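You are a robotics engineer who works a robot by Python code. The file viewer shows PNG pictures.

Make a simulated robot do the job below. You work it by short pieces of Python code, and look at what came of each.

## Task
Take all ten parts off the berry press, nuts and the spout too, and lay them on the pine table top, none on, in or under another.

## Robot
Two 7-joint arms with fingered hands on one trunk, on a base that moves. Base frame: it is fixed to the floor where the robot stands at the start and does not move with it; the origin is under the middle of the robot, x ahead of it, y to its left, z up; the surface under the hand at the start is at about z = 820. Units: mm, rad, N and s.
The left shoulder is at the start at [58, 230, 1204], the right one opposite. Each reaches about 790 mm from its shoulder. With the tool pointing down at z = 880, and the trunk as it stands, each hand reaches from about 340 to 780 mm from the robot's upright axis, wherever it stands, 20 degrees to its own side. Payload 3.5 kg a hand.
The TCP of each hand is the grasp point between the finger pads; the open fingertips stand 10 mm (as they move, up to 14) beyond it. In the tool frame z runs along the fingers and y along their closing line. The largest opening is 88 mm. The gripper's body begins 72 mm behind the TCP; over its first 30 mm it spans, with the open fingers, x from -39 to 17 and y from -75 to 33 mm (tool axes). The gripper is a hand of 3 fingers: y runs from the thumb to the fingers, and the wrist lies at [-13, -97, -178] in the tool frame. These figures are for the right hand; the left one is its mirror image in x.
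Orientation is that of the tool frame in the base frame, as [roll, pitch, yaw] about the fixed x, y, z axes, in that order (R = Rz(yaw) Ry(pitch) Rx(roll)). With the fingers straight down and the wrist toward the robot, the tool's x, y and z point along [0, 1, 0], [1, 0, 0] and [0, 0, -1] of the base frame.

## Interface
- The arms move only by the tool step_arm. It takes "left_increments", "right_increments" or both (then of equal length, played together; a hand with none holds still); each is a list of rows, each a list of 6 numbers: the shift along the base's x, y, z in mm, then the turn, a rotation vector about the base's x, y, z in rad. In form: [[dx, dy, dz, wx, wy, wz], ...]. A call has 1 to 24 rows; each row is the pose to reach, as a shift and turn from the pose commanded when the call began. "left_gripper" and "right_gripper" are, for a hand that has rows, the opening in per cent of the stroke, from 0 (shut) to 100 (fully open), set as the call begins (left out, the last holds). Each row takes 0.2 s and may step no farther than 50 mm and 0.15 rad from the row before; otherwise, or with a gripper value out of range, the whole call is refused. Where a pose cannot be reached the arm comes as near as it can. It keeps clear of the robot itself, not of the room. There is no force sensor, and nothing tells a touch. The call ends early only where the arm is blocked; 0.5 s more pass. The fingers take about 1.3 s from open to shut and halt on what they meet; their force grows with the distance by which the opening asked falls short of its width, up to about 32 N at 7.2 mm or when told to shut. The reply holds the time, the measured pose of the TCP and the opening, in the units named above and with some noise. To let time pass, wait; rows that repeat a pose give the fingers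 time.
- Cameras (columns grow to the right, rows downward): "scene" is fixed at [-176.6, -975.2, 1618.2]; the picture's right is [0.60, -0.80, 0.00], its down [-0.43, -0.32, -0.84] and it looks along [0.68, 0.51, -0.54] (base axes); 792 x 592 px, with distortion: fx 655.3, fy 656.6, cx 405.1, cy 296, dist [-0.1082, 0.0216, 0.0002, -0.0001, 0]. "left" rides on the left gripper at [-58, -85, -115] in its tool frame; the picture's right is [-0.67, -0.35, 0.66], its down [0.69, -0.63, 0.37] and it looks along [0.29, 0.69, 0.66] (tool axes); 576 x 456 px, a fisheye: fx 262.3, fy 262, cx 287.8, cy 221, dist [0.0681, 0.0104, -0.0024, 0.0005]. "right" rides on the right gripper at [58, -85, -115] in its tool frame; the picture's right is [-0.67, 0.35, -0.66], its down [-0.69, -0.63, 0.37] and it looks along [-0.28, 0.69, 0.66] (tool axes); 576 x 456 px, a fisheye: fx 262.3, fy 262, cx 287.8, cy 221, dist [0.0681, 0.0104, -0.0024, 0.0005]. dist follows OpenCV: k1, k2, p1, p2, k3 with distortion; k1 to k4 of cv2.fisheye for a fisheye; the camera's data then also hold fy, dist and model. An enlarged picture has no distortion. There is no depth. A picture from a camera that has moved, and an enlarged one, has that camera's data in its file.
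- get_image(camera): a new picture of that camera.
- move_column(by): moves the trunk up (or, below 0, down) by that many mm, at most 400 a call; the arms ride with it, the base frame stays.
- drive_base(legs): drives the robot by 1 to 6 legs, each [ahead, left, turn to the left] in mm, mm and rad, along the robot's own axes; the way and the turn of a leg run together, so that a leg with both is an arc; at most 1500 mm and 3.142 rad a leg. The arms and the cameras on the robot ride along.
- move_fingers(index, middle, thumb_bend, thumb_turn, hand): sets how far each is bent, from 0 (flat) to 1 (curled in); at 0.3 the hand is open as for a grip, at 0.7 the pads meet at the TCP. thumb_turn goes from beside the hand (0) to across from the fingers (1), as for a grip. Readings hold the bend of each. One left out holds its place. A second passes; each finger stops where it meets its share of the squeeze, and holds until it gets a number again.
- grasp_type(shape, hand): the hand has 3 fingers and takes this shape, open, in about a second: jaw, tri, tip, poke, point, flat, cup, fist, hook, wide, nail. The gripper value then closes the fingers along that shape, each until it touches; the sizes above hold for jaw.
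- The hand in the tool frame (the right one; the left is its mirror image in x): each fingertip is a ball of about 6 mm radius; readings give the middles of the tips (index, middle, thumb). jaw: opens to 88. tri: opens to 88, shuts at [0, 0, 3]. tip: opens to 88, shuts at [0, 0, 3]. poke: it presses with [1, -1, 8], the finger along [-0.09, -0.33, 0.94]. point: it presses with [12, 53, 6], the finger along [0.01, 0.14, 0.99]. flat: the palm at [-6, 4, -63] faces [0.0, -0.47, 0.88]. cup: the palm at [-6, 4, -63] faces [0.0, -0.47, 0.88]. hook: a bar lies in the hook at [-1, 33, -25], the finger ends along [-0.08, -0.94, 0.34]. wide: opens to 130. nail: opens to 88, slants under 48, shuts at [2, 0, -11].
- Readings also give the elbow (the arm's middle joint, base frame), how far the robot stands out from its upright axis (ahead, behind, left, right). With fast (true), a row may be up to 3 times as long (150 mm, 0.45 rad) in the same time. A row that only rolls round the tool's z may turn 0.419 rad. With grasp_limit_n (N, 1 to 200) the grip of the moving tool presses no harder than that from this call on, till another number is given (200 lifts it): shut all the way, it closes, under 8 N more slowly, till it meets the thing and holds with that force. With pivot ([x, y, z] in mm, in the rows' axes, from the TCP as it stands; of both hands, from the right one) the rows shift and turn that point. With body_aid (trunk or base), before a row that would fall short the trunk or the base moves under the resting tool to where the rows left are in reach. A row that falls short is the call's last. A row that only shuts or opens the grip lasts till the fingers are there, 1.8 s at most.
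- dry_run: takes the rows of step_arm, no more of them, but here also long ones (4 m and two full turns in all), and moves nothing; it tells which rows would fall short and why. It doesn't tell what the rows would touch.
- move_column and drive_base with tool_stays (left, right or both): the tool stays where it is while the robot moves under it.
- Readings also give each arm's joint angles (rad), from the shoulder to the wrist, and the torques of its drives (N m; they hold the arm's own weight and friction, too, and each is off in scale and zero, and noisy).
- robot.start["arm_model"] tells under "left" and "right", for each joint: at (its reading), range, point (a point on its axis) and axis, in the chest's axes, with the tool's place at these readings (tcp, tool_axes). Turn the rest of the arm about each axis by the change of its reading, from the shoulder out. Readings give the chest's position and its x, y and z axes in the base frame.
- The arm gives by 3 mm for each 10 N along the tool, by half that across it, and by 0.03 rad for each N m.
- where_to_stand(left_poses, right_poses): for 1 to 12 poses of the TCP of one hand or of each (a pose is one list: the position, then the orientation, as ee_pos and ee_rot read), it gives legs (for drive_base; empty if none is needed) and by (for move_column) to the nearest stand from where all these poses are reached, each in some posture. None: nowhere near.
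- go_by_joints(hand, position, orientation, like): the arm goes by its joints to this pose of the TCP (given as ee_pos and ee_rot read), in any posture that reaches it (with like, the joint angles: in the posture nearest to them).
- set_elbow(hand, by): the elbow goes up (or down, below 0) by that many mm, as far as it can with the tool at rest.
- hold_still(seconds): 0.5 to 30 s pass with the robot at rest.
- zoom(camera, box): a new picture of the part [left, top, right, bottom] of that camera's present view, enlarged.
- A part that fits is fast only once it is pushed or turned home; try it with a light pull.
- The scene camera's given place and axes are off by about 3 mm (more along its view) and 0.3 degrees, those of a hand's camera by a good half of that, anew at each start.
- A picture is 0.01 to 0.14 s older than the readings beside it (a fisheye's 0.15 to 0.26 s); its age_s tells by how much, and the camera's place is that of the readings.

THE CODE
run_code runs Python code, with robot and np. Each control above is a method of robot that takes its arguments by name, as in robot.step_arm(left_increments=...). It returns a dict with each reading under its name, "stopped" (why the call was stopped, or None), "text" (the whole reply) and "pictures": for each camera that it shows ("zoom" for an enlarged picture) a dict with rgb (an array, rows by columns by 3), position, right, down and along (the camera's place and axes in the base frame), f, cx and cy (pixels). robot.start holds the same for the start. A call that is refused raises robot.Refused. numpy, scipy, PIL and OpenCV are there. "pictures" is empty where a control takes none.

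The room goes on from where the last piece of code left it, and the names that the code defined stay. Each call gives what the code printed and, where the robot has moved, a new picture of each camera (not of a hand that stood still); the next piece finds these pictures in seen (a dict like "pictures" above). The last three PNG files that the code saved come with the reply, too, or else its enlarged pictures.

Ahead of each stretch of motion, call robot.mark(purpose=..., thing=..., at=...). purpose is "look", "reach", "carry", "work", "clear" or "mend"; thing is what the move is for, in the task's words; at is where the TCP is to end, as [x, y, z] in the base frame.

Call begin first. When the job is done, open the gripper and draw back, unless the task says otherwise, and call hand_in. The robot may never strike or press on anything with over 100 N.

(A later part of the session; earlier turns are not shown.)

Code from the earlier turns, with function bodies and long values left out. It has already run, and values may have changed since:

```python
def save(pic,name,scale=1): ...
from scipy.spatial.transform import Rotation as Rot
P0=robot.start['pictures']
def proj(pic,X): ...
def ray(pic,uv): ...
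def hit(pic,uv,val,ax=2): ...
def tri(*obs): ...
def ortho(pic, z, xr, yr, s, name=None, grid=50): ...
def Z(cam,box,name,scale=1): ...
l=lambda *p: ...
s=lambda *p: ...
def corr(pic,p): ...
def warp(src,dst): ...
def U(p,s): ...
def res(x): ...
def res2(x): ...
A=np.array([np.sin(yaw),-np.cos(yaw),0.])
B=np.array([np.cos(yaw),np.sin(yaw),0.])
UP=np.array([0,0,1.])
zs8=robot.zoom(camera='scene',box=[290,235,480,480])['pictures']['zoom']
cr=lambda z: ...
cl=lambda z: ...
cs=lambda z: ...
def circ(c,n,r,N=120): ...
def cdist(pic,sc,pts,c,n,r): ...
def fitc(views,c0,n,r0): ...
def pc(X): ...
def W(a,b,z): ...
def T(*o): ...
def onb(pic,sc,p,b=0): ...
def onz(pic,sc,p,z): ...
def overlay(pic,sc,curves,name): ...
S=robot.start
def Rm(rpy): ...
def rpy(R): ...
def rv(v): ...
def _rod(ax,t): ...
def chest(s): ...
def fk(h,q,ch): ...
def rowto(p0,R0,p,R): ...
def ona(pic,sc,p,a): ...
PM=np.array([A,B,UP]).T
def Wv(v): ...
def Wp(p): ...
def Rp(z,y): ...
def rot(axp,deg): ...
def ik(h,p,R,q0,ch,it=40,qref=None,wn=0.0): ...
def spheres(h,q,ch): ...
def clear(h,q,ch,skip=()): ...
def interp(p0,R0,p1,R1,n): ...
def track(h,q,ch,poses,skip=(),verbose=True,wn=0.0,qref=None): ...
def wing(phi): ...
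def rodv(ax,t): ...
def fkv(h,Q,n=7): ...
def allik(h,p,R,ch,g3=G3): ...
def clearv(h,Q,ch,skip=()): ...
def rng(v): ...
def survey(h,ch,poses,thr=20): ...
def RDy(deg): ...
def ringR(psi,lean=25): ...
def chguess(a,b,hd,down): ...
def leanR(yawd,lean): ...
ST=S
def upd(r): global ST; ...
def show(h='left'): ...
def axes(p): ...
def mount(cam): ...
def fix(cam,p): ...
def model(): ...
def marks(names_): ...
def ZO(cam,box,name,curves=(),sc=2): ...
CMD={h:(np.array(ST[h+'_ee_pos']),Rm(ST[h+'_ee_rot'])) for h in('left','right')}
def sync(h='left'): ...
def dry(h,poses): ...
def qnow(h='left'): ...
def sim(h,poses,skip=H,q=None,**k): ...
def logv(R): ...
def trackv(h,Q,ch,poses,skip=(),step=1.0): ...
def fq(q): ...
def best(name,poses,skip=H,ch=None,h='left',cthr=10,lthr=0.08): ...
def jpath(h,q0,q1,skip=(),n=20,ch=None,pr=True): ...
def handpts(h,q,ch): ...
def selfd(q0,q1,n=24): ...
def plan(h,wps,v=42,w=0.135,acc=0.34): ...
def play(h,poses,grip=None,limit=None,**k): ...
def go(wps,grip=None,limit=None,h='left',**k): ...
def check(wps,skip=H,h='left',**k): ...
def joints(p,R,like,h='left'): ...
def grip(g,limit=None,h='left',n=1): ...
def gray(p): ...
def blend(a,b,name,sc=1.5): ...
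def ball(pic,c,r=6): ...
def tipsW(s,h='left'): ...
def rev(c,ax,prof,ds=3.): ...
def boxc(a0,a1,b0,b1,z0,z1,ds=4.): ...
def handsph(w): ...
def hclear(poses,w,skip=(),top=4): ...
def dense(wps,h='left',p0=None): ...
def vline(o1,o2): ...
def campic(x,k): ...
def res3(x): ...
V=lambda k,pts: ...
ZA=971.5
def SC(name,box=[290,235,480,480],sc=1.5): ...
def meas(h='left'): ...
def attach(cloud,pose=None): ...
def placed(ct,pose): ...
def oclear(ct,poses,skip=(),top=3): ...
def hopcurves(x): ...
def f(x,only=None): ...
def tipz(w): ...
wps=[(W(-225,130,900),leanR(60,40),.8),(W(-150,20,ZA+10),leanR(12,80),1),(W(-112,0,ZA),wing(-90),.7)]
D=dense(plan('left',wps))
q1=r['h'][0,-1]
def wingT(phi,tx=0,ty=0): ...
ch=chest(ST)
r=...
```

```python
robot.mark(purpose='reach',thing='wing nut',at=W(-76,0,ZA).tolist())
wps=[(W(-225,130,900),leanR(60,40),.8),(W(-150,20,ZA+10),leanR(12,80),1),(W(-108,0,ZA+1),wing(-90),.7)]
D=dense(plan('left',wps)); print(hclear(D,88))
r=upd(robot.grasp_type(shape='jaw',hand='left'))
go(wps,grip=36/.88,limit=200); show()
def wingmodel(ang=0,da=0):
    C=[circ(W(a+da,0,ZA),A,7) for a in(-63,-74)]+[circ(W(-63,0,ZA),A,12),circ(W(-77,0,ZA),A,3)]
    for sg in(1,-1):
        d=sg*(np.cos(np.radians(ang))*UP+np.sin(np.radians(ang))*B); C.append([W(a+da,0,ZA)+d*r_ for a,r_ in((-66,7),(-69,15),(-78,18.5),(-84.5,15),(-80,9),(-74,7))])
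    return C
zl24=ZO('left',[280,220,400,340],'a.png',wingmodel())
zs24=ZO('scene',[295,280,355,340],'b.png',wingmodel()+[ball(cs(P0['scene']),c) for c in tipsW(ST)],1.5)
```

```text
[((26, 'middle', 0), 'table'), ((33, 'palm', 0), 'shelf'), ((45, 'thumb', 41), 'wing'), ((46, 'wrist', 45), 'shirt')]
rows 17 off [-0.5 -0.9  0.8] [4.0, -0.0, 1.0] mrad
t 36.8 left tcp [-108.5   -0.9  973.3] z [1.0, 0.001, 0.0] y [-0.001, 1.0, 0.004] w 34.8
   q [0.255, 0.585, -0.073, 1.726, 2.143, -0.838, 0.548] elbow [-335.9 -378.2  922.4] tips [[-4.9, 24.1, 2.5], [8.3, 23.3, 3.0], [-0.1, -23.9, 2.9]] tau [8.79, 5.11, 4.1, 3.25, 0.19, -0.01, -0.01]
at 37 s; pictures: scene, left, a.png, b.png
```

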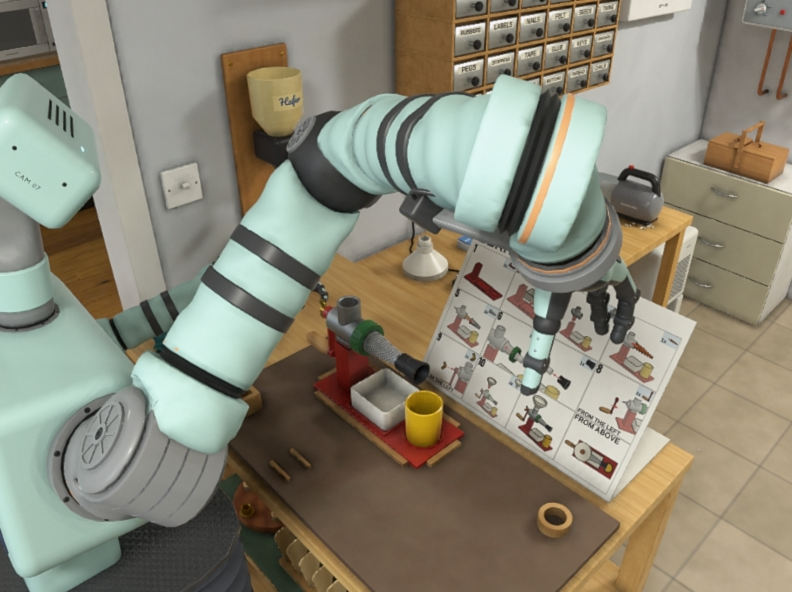

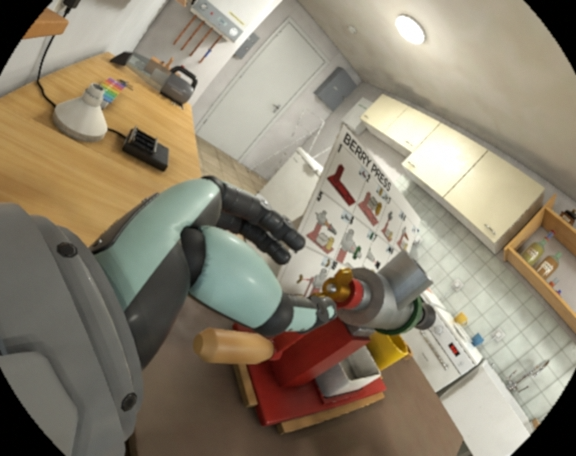

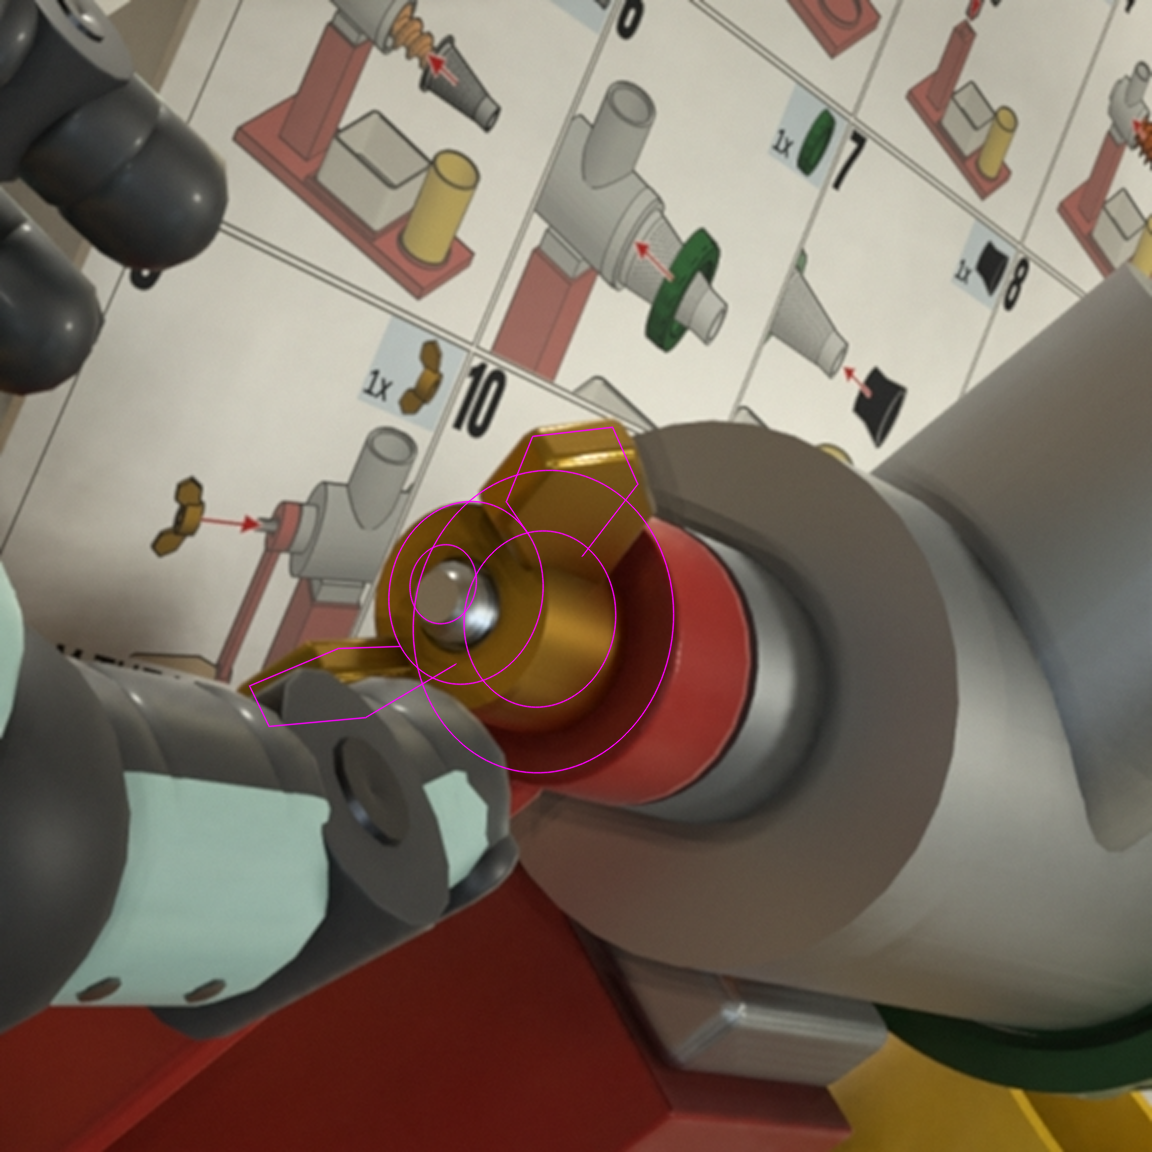

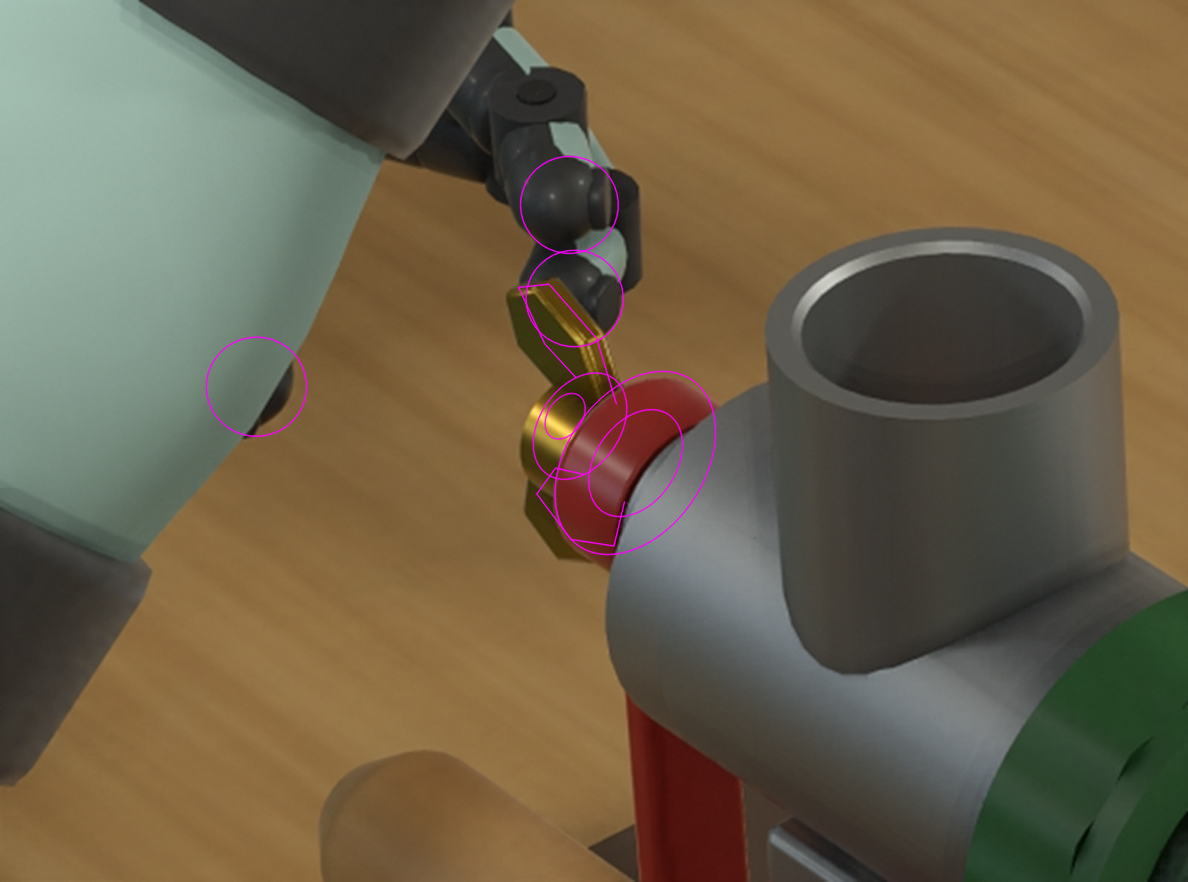

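```python
L24=fix('left',zl24); S24=cs(zs24)
x,e=fitc([(L24,2,[(376,600),(398,535),(470,502),(537,615),(500,690)]),(S24,1.5,[(520,445),(530,410),(555,385)])],W(-74,0,ZA),A,8); print('hub end',pc(x),x[3],e)
x,e=fitc([(L24,2,[(417,595),(440,564),(462,592),(440,621)])],W(-78,-.4,ZA-.4),A,2.7); print('stud',pc(x),x[3],e)
WC=np.array([-0.4,ZA-0.4])
def wp(a,phi,dx=1.0):
    R=wing(phi); return (W(a,*WC)-dx*R[:,0],R)
go([(*wp(-75,-90),.3)]); show()
grip(0,25)
robot.mark(purpose='work',thing='wing nut',at=wp(-76,20)[0].tolist())
go([(*wp(-75.2,-70),.6),(*wp(-75.5,-50),.6)]); show()
zl=ZO('left',[250,220,370,340],'a.png',wingmodel(40))
zs=ZO('scene',[295,280,355,340],'b.png',wingmodel(40),1.5)
z=robot.zoom(camera='scene',box=[290,235,480,480])['pictures']['zoom']; blend(zs8,z,'c.png',1.5)
```

```text
hub end [-74.9  -0.7 970.8] 7.640499583926298 0.2528689549303964
stud [-226.1  -83.3 1032.4] -2.2630690693096533e-05 2.8836490991821347e-06
rows 4 off [ 0.6 -1.4 -0.5] [2.0, 2.0, 2.0] mrad
t 38.0 left tcp [-74.4  -1.8 971.6] z [1.0, 0.002, -0.002] y [-0.002, 1.0, 0.002] w 34.8
   q [0.272, 0.55, -0.143, 1.761, 2.03, -0.752, 0.581] elbow [-325.5 -375.9  919.9] tips [[-4.9, 24.1, 2.5], [8.3, 23.3, 3.0], [-0.1, -23.9, 2.9]] tau [8.7, 3.93, 3.9, 3.6, 0.11, 0.08, 0.02]
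rows 1 off [ 0.5 -1.6 -0.1] [2.0, 4.0, 2.0] mrad
   width 8.8 tips [[-4.6, 11.4, 2.1], [9.5, 10.8, 3.3], [-0.6, -8.8, 2.1]]
rows 11 off [-0.1  1.2  2. ] [-3.0, -2.0, 4.0] mrad
t 42.2 left tcp [-75.6   1.4 973.9] z [1.0, 0.004, 0.002] y [-0.002, 0.764, -0.645] w 7.8
   q [0.485, 0.965, -0.463, 1.843, 1.88, -0.735, 1.63] elbow [-402.8 -328.1 1015.9] tips [[-3.5, 10.0, 2.9], [11.3, 9.5, 3.1], [-1.9, -8.3, 1.6]] tau [6.99, 6.82, 3.26, 1.01, -0.3, -0.97, -0.12]
at 42 s; pictures: scene, left, a.png, b.png, c.png
```

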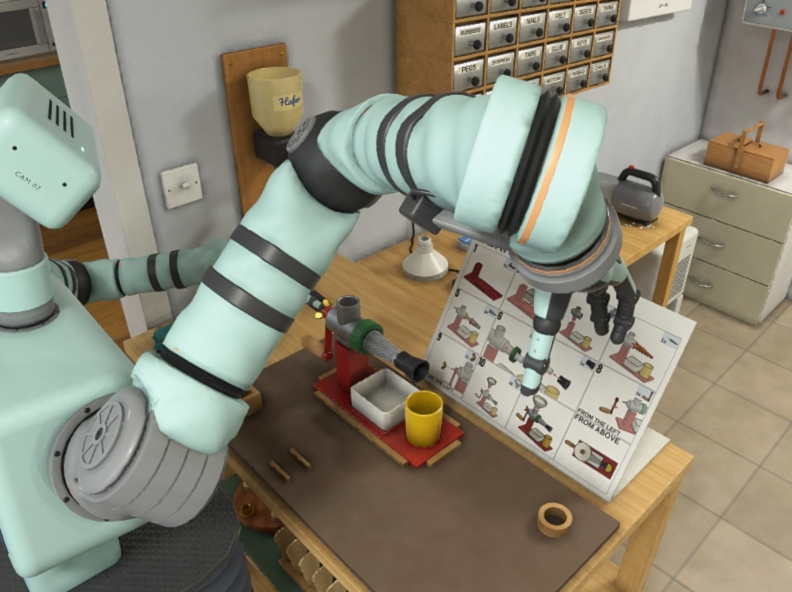

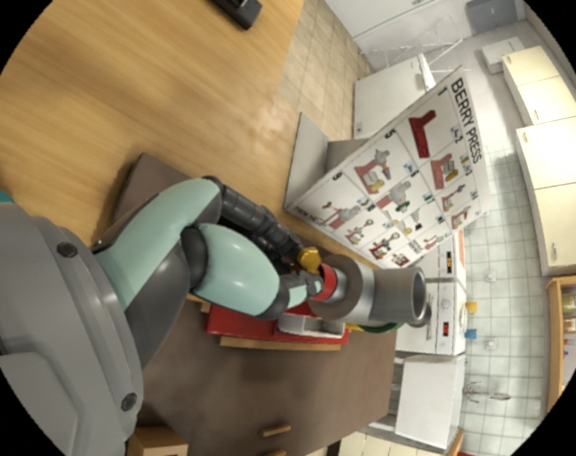

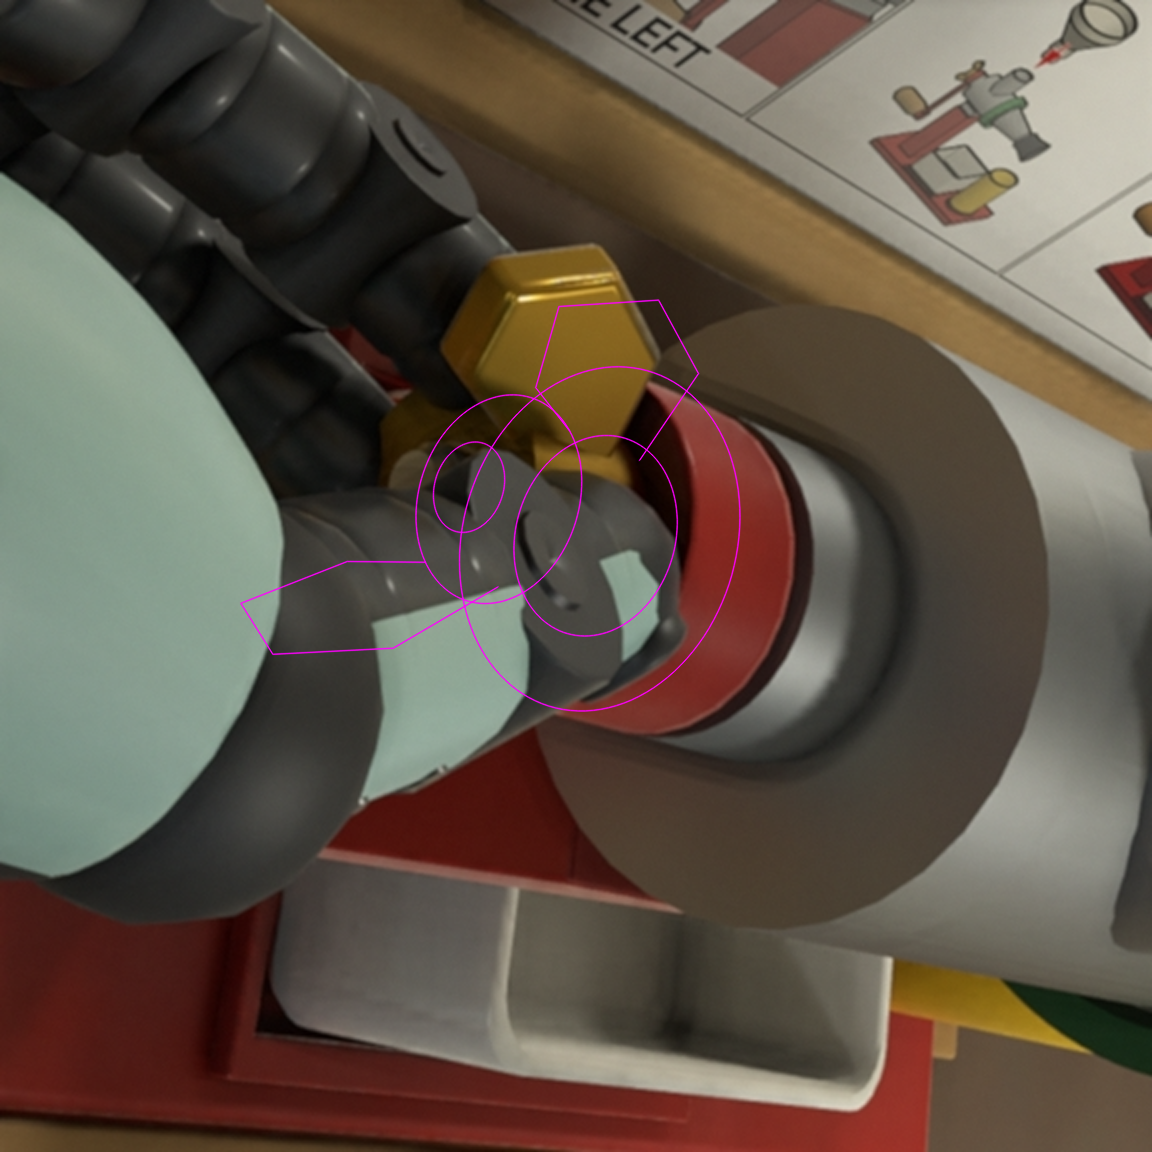

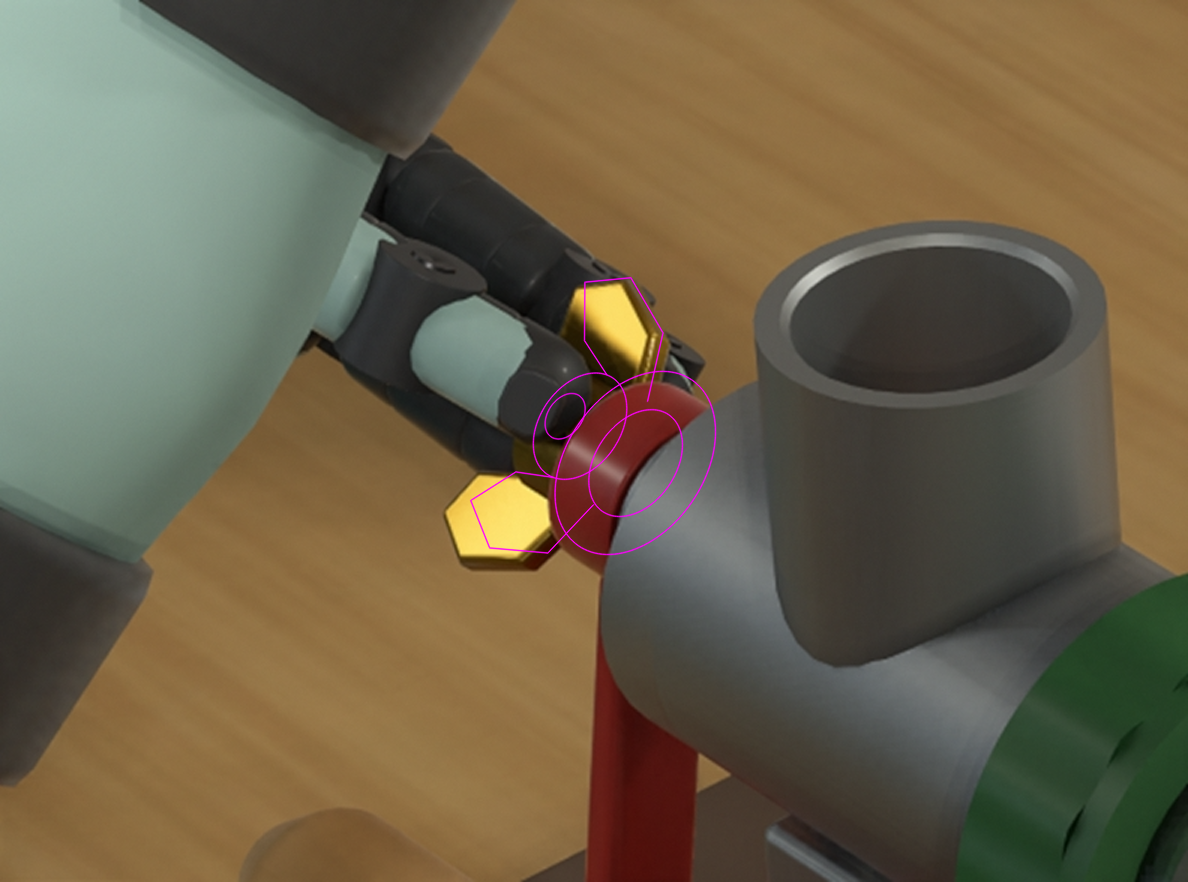

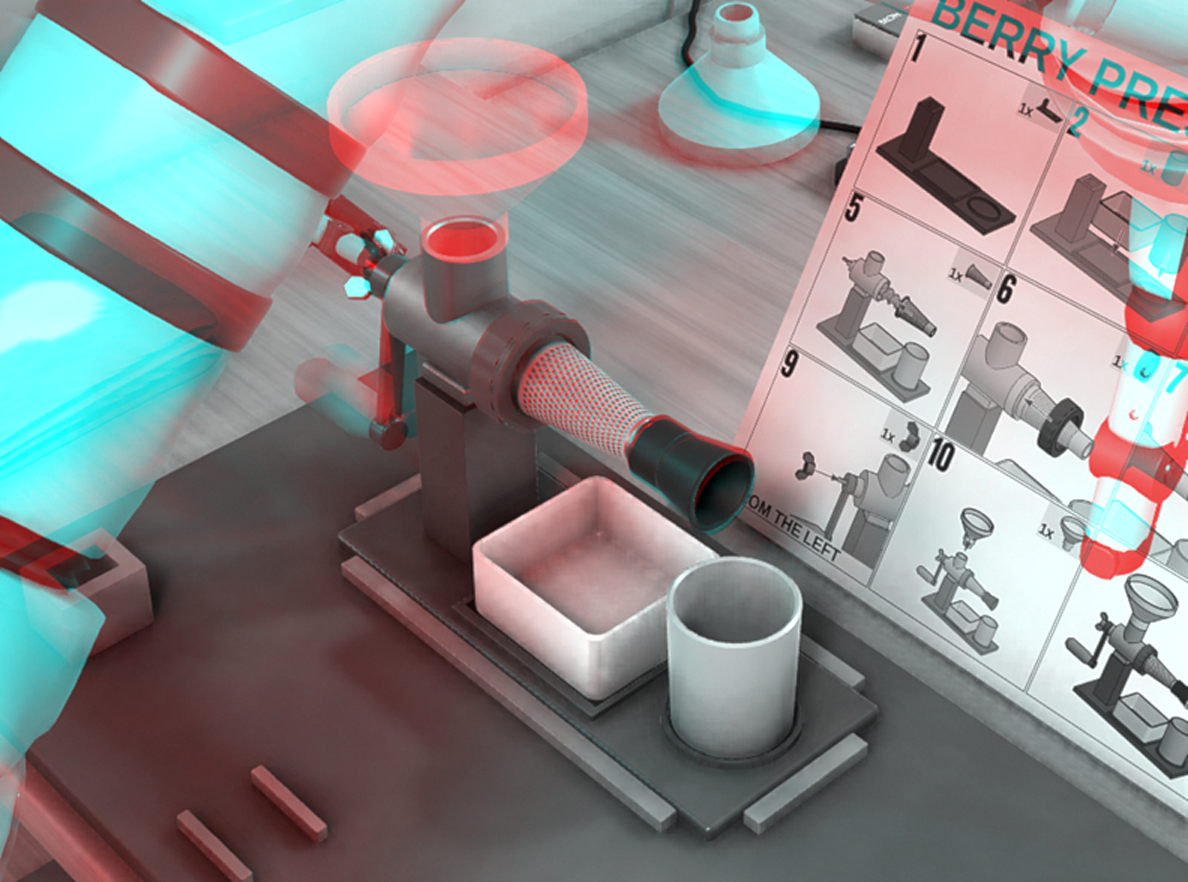

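```python
g=robot.get_image(camera='left'); print(list(g.keys())); 
CAMT={'left':(np.array([-58,-85,-115.]),None)}
p=P0['left']; R_=Rm(S['left_ee_rot']); CAMR=R_.T@axes(p); CAMP=R_.T@(p['position']-np.array(S['left_ee_pos']))
def tcp_from(p):
    R=axes(p)@CAMR.T; return p['position']-R@CAMP,R
for p in(zl,g['pictures']['left']):
    t,R=tcp_from(p); print(pc(t),np.round(PM.T@Rot.from_matrix(R@CMD['left'][1].T).as_rotvec()*1000))
print(pc(CMD['left'][0]))
zl25=ZO('left',[190,130,470,410],'a.png',model()+marks(['colFLt','colFRt','trayrimFL','trayrimFR','matBL','sheetTL','blkBR','blkBL']))
zs25=ZO('scene',[295,280,355,340],'b.png',[ball(cs(P0['scene']),c) for c in tipsW(ST)],1.5)
```

```text
['stopped', 'text', 'taken', 'pictures']
[-78.2   1.2 973.7] [-1. -3.  8.]
[-78.2   1.2 973.7] [-1. -3.  8.]
[-75.5   0.2 971.9]
at 42 s; pictures: a.png, b.png
```

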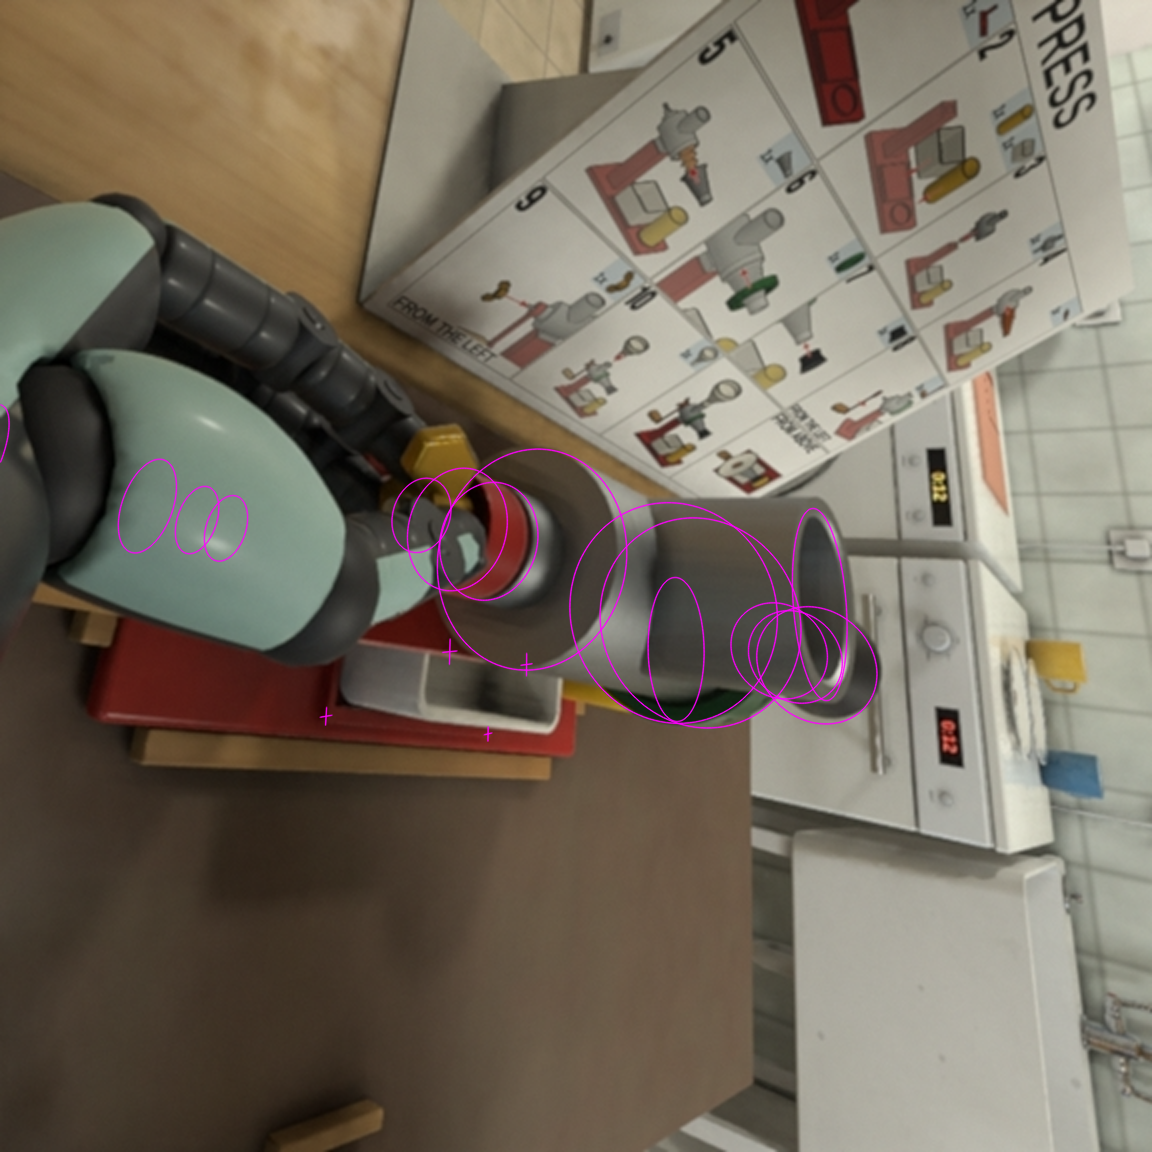

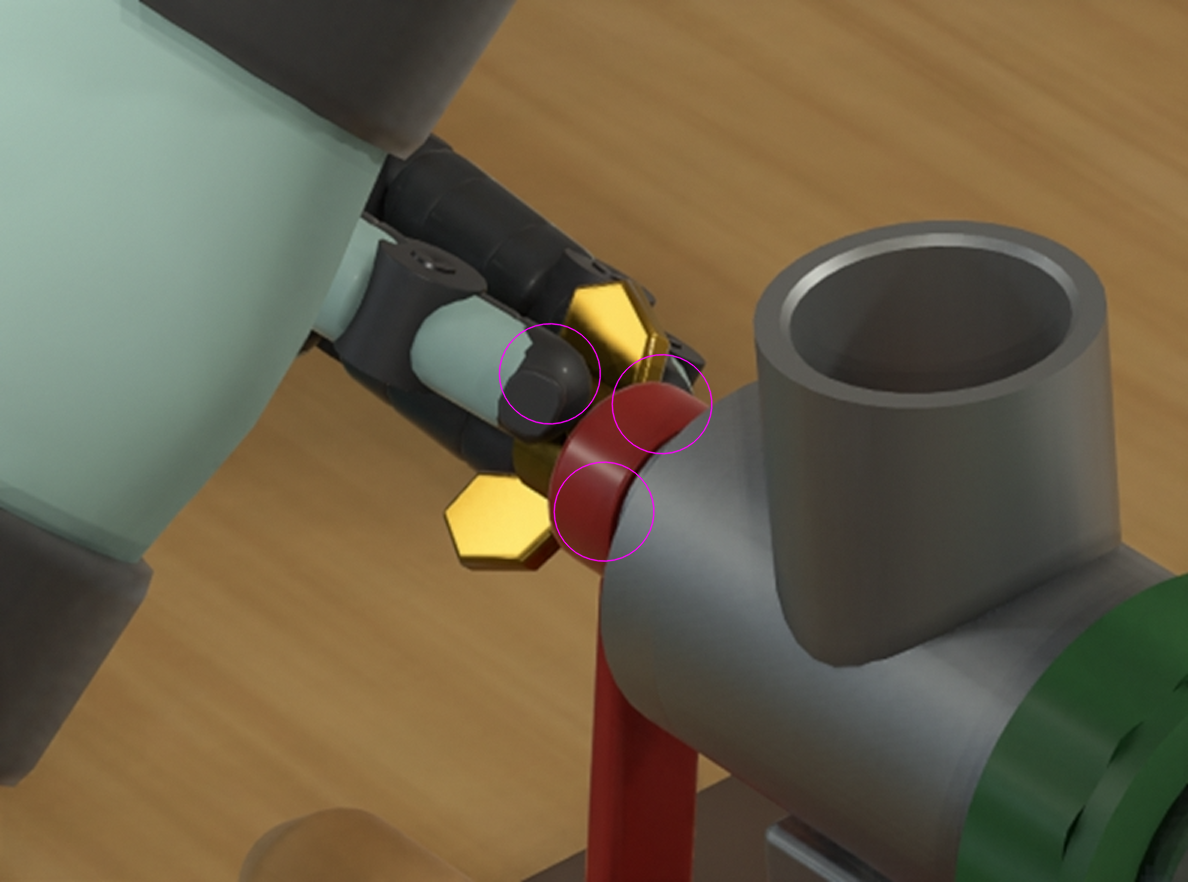

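```python
def fresh(h='left'): return tcp_from(robot.get_image(camera=h)['pictures'][h])
WC=np.array([-0.8,ZA-1.0])
go([(*wp(-75.5,-30),.7),(*wp(-76,-8),.7),(*wp(-76.5,15),.7)]); show(); print('fresh',pc(fresh()[0]))
zl=ZO('left',[250,220,370,340],'a.png',wingmodel(105))
zs=ZO('scene',[295,280,375,360],'b.png',wingmodel(105),1.5)
z=robot.zoom(camera='scene',box=[290,235,480,480])['pictures']['zoom']; blend(zs8,z,'c.png',1.5)
```

```text
rows 14 off [ 0.4  3.1 -1.7] [-4.0, 3.0, 5.0] mrad
t 45.4 left tcp [-76.1   3.3 968.5] z [1.0, 0.005, -0.003] y [-0.002, -0.263, -0.965] w 7.8
   q [0.967, 1.035, -0.871, 1.477, 2.644, -1.454, 2.499] elbow [-384.8 -243.2 1091.7] tips [[-2.2, 6.6, 1.7], [9.5, 10.6, 3.7], [4.2, -10.2, 1.9]] tau [10.83, 7.06, 4.93, 2.12, 0.26, -1.56, -0.22]
fresh [-77.6   2.6 970.4]
at 45 s; pictures: scene, left, a.png, b.png, c.png
```

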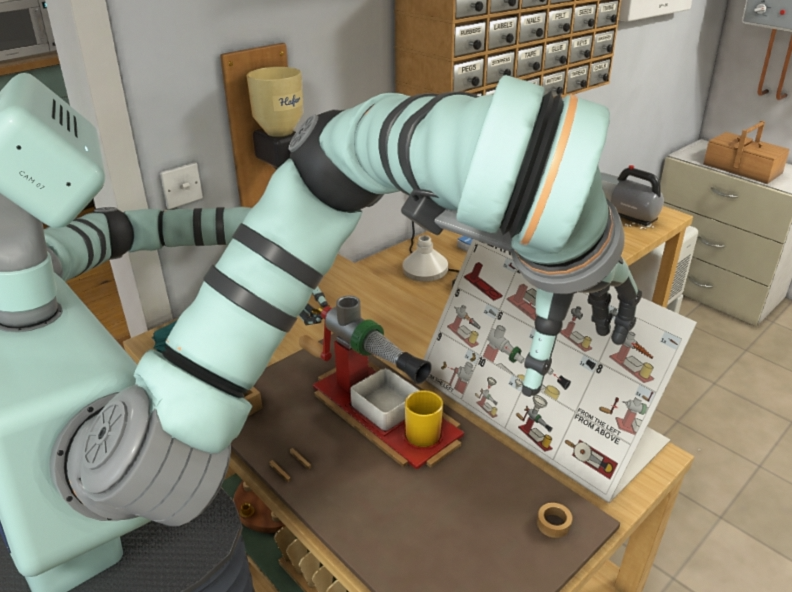

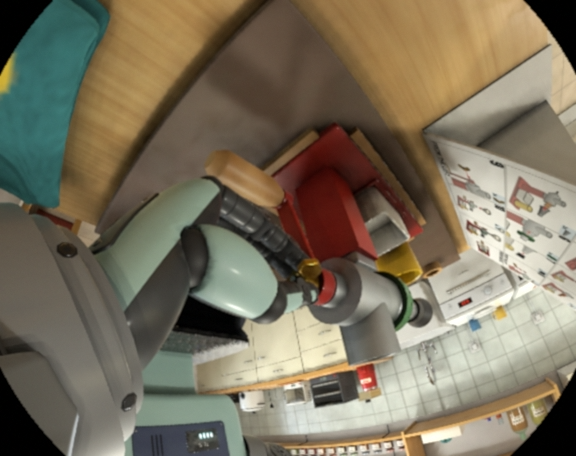

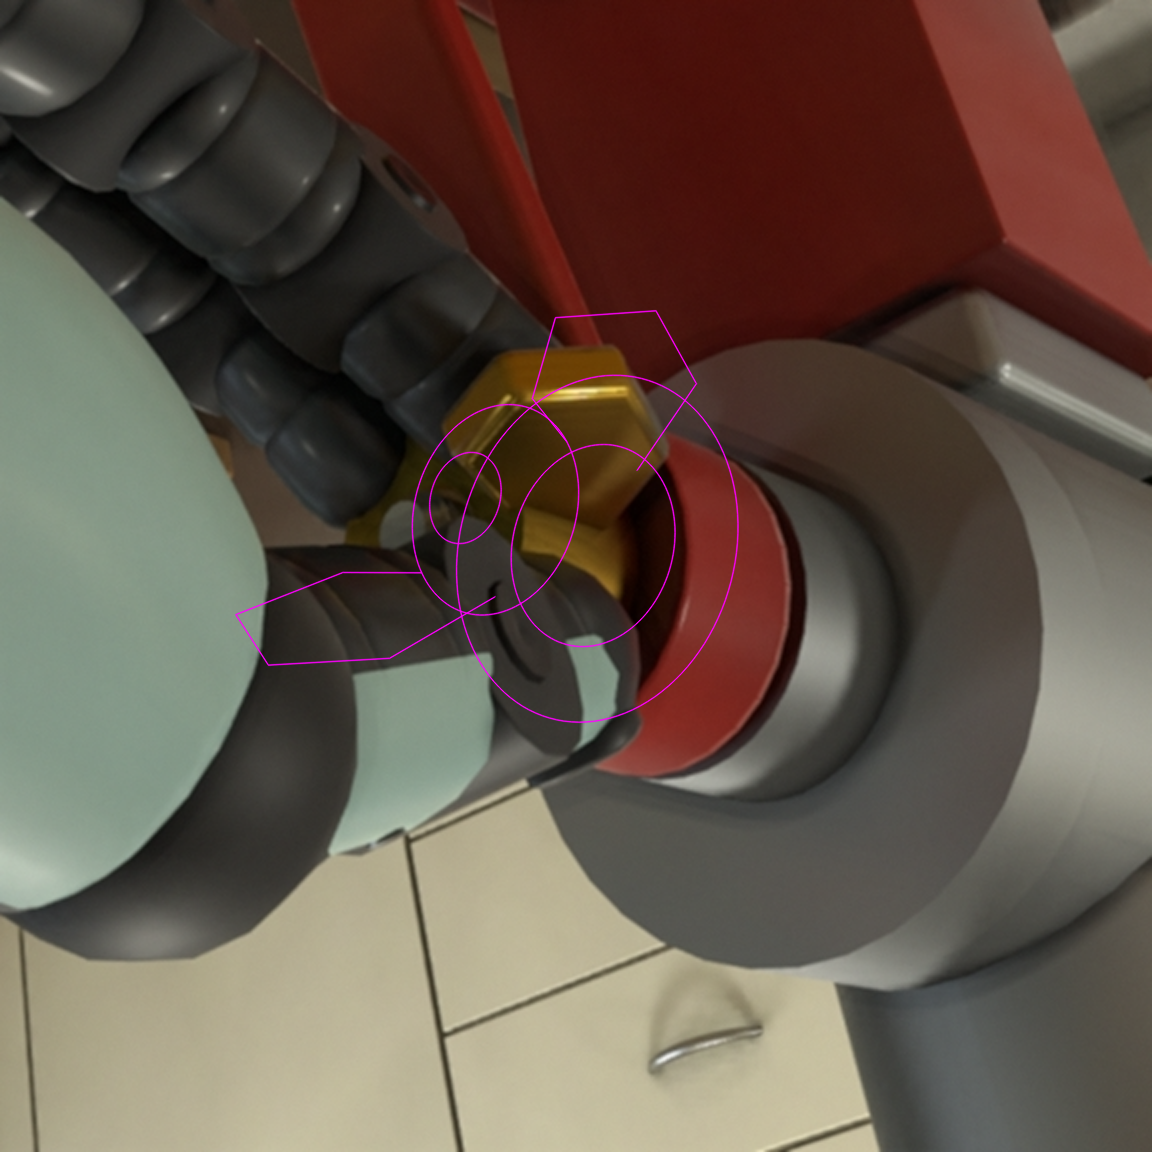

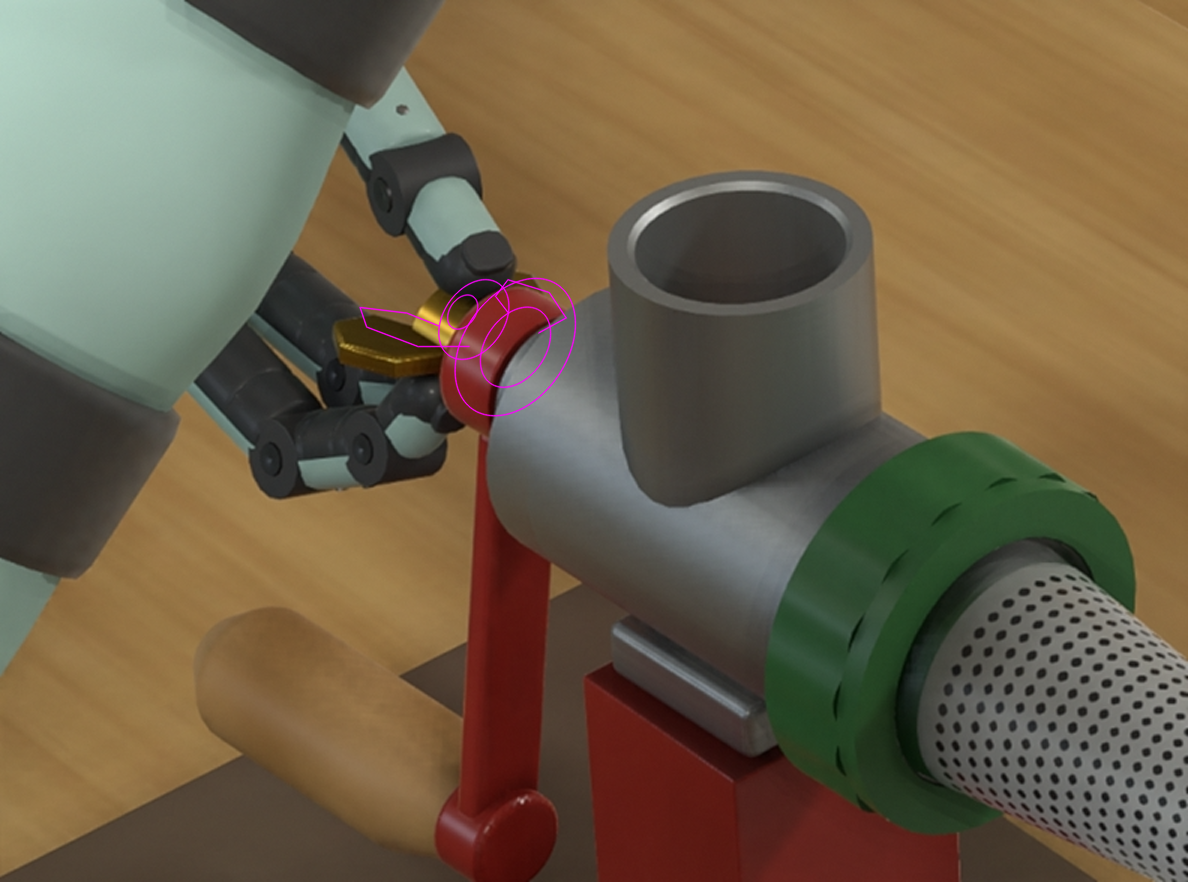

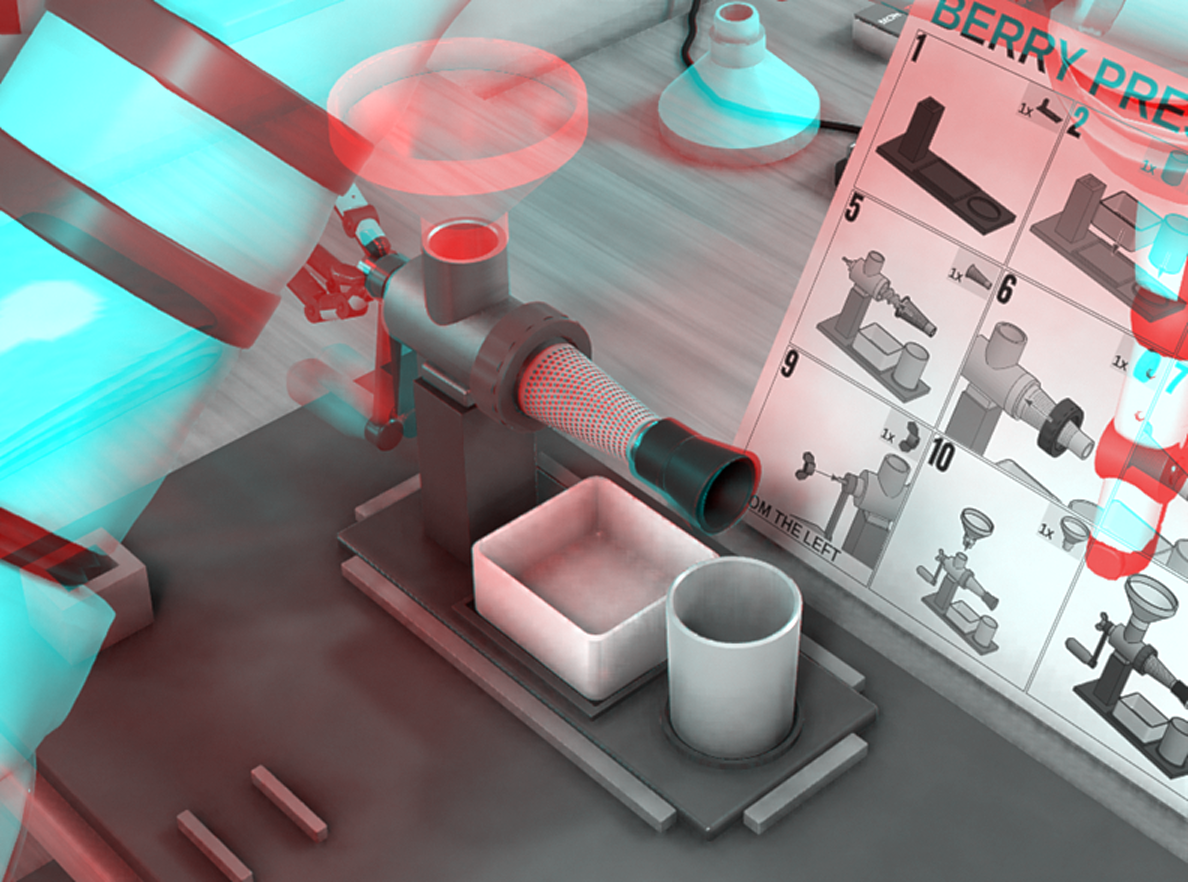

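```python
robot.mark(purpose='work',thing='wing nut',at=W(-108,0,ZA).tolist())
grip(32/.88,200)
wps=[(W(-100,0,ZA),wing(10),.5,8),(W(-110,0,ZA),wing(-35),1),(W(-110,0,ZA),wing(-80),1)]
r=check(wps)
go(wps); r=upd(robot.grasp_type(shape='poke',hand='left')); show(); print('fresh',pc(fresh()[0]))
zl26=ZO('left',[280,220,400,340],'a.png',wingmodel(100))
zs26=ZO('scene',[295,280,355,340],'b.png',wingmodel(100)+[ball(cs(P0['scene']),c) for c in tipsW(ST)],1.5)
```

```text
rows 1 off [-2.2  1.   0.6] [-2.0, 0.0, -0.0] mrad
   width 34.3 tips [[-4.9, 23.9, 3.7], [9.1, 21.3, 3.6], [1.5, -23.0, 2.0]]
rows 16 e 0 lim 0.23 vmax 0.10 (21, 'fore', 'wall') [0.3 0.7 -0.2 1.8 2.1 -0.8 0.8] | every row is in reach
rows 16 off [-2.  -0.4  0.3] [-1.0, 1.0, 1.0] mrad
t 51.7 left tcp [-111.9   -0.5  972. ] z [1.0, 0.002, 0.0] y [-0.002, 0.985, -0.175] w 0.0
   q [0.272, 0.7, -0.15, 1.759, 2.072, -0.78, 0.801] elbow [-361.6 -375.7  946.6] tips [[-2.8, 3.9, 3.8], [6.7, -3.7, -36.9], [-10.8, 1.2, -32.2]] tau [8.31, 5.36, 5.06, 3.12, 0.11, 0.04, -0.03]
fresh [-111.    -1.2  971.1]
at 52 s; pictures: scene, left, a.png, b.png
```

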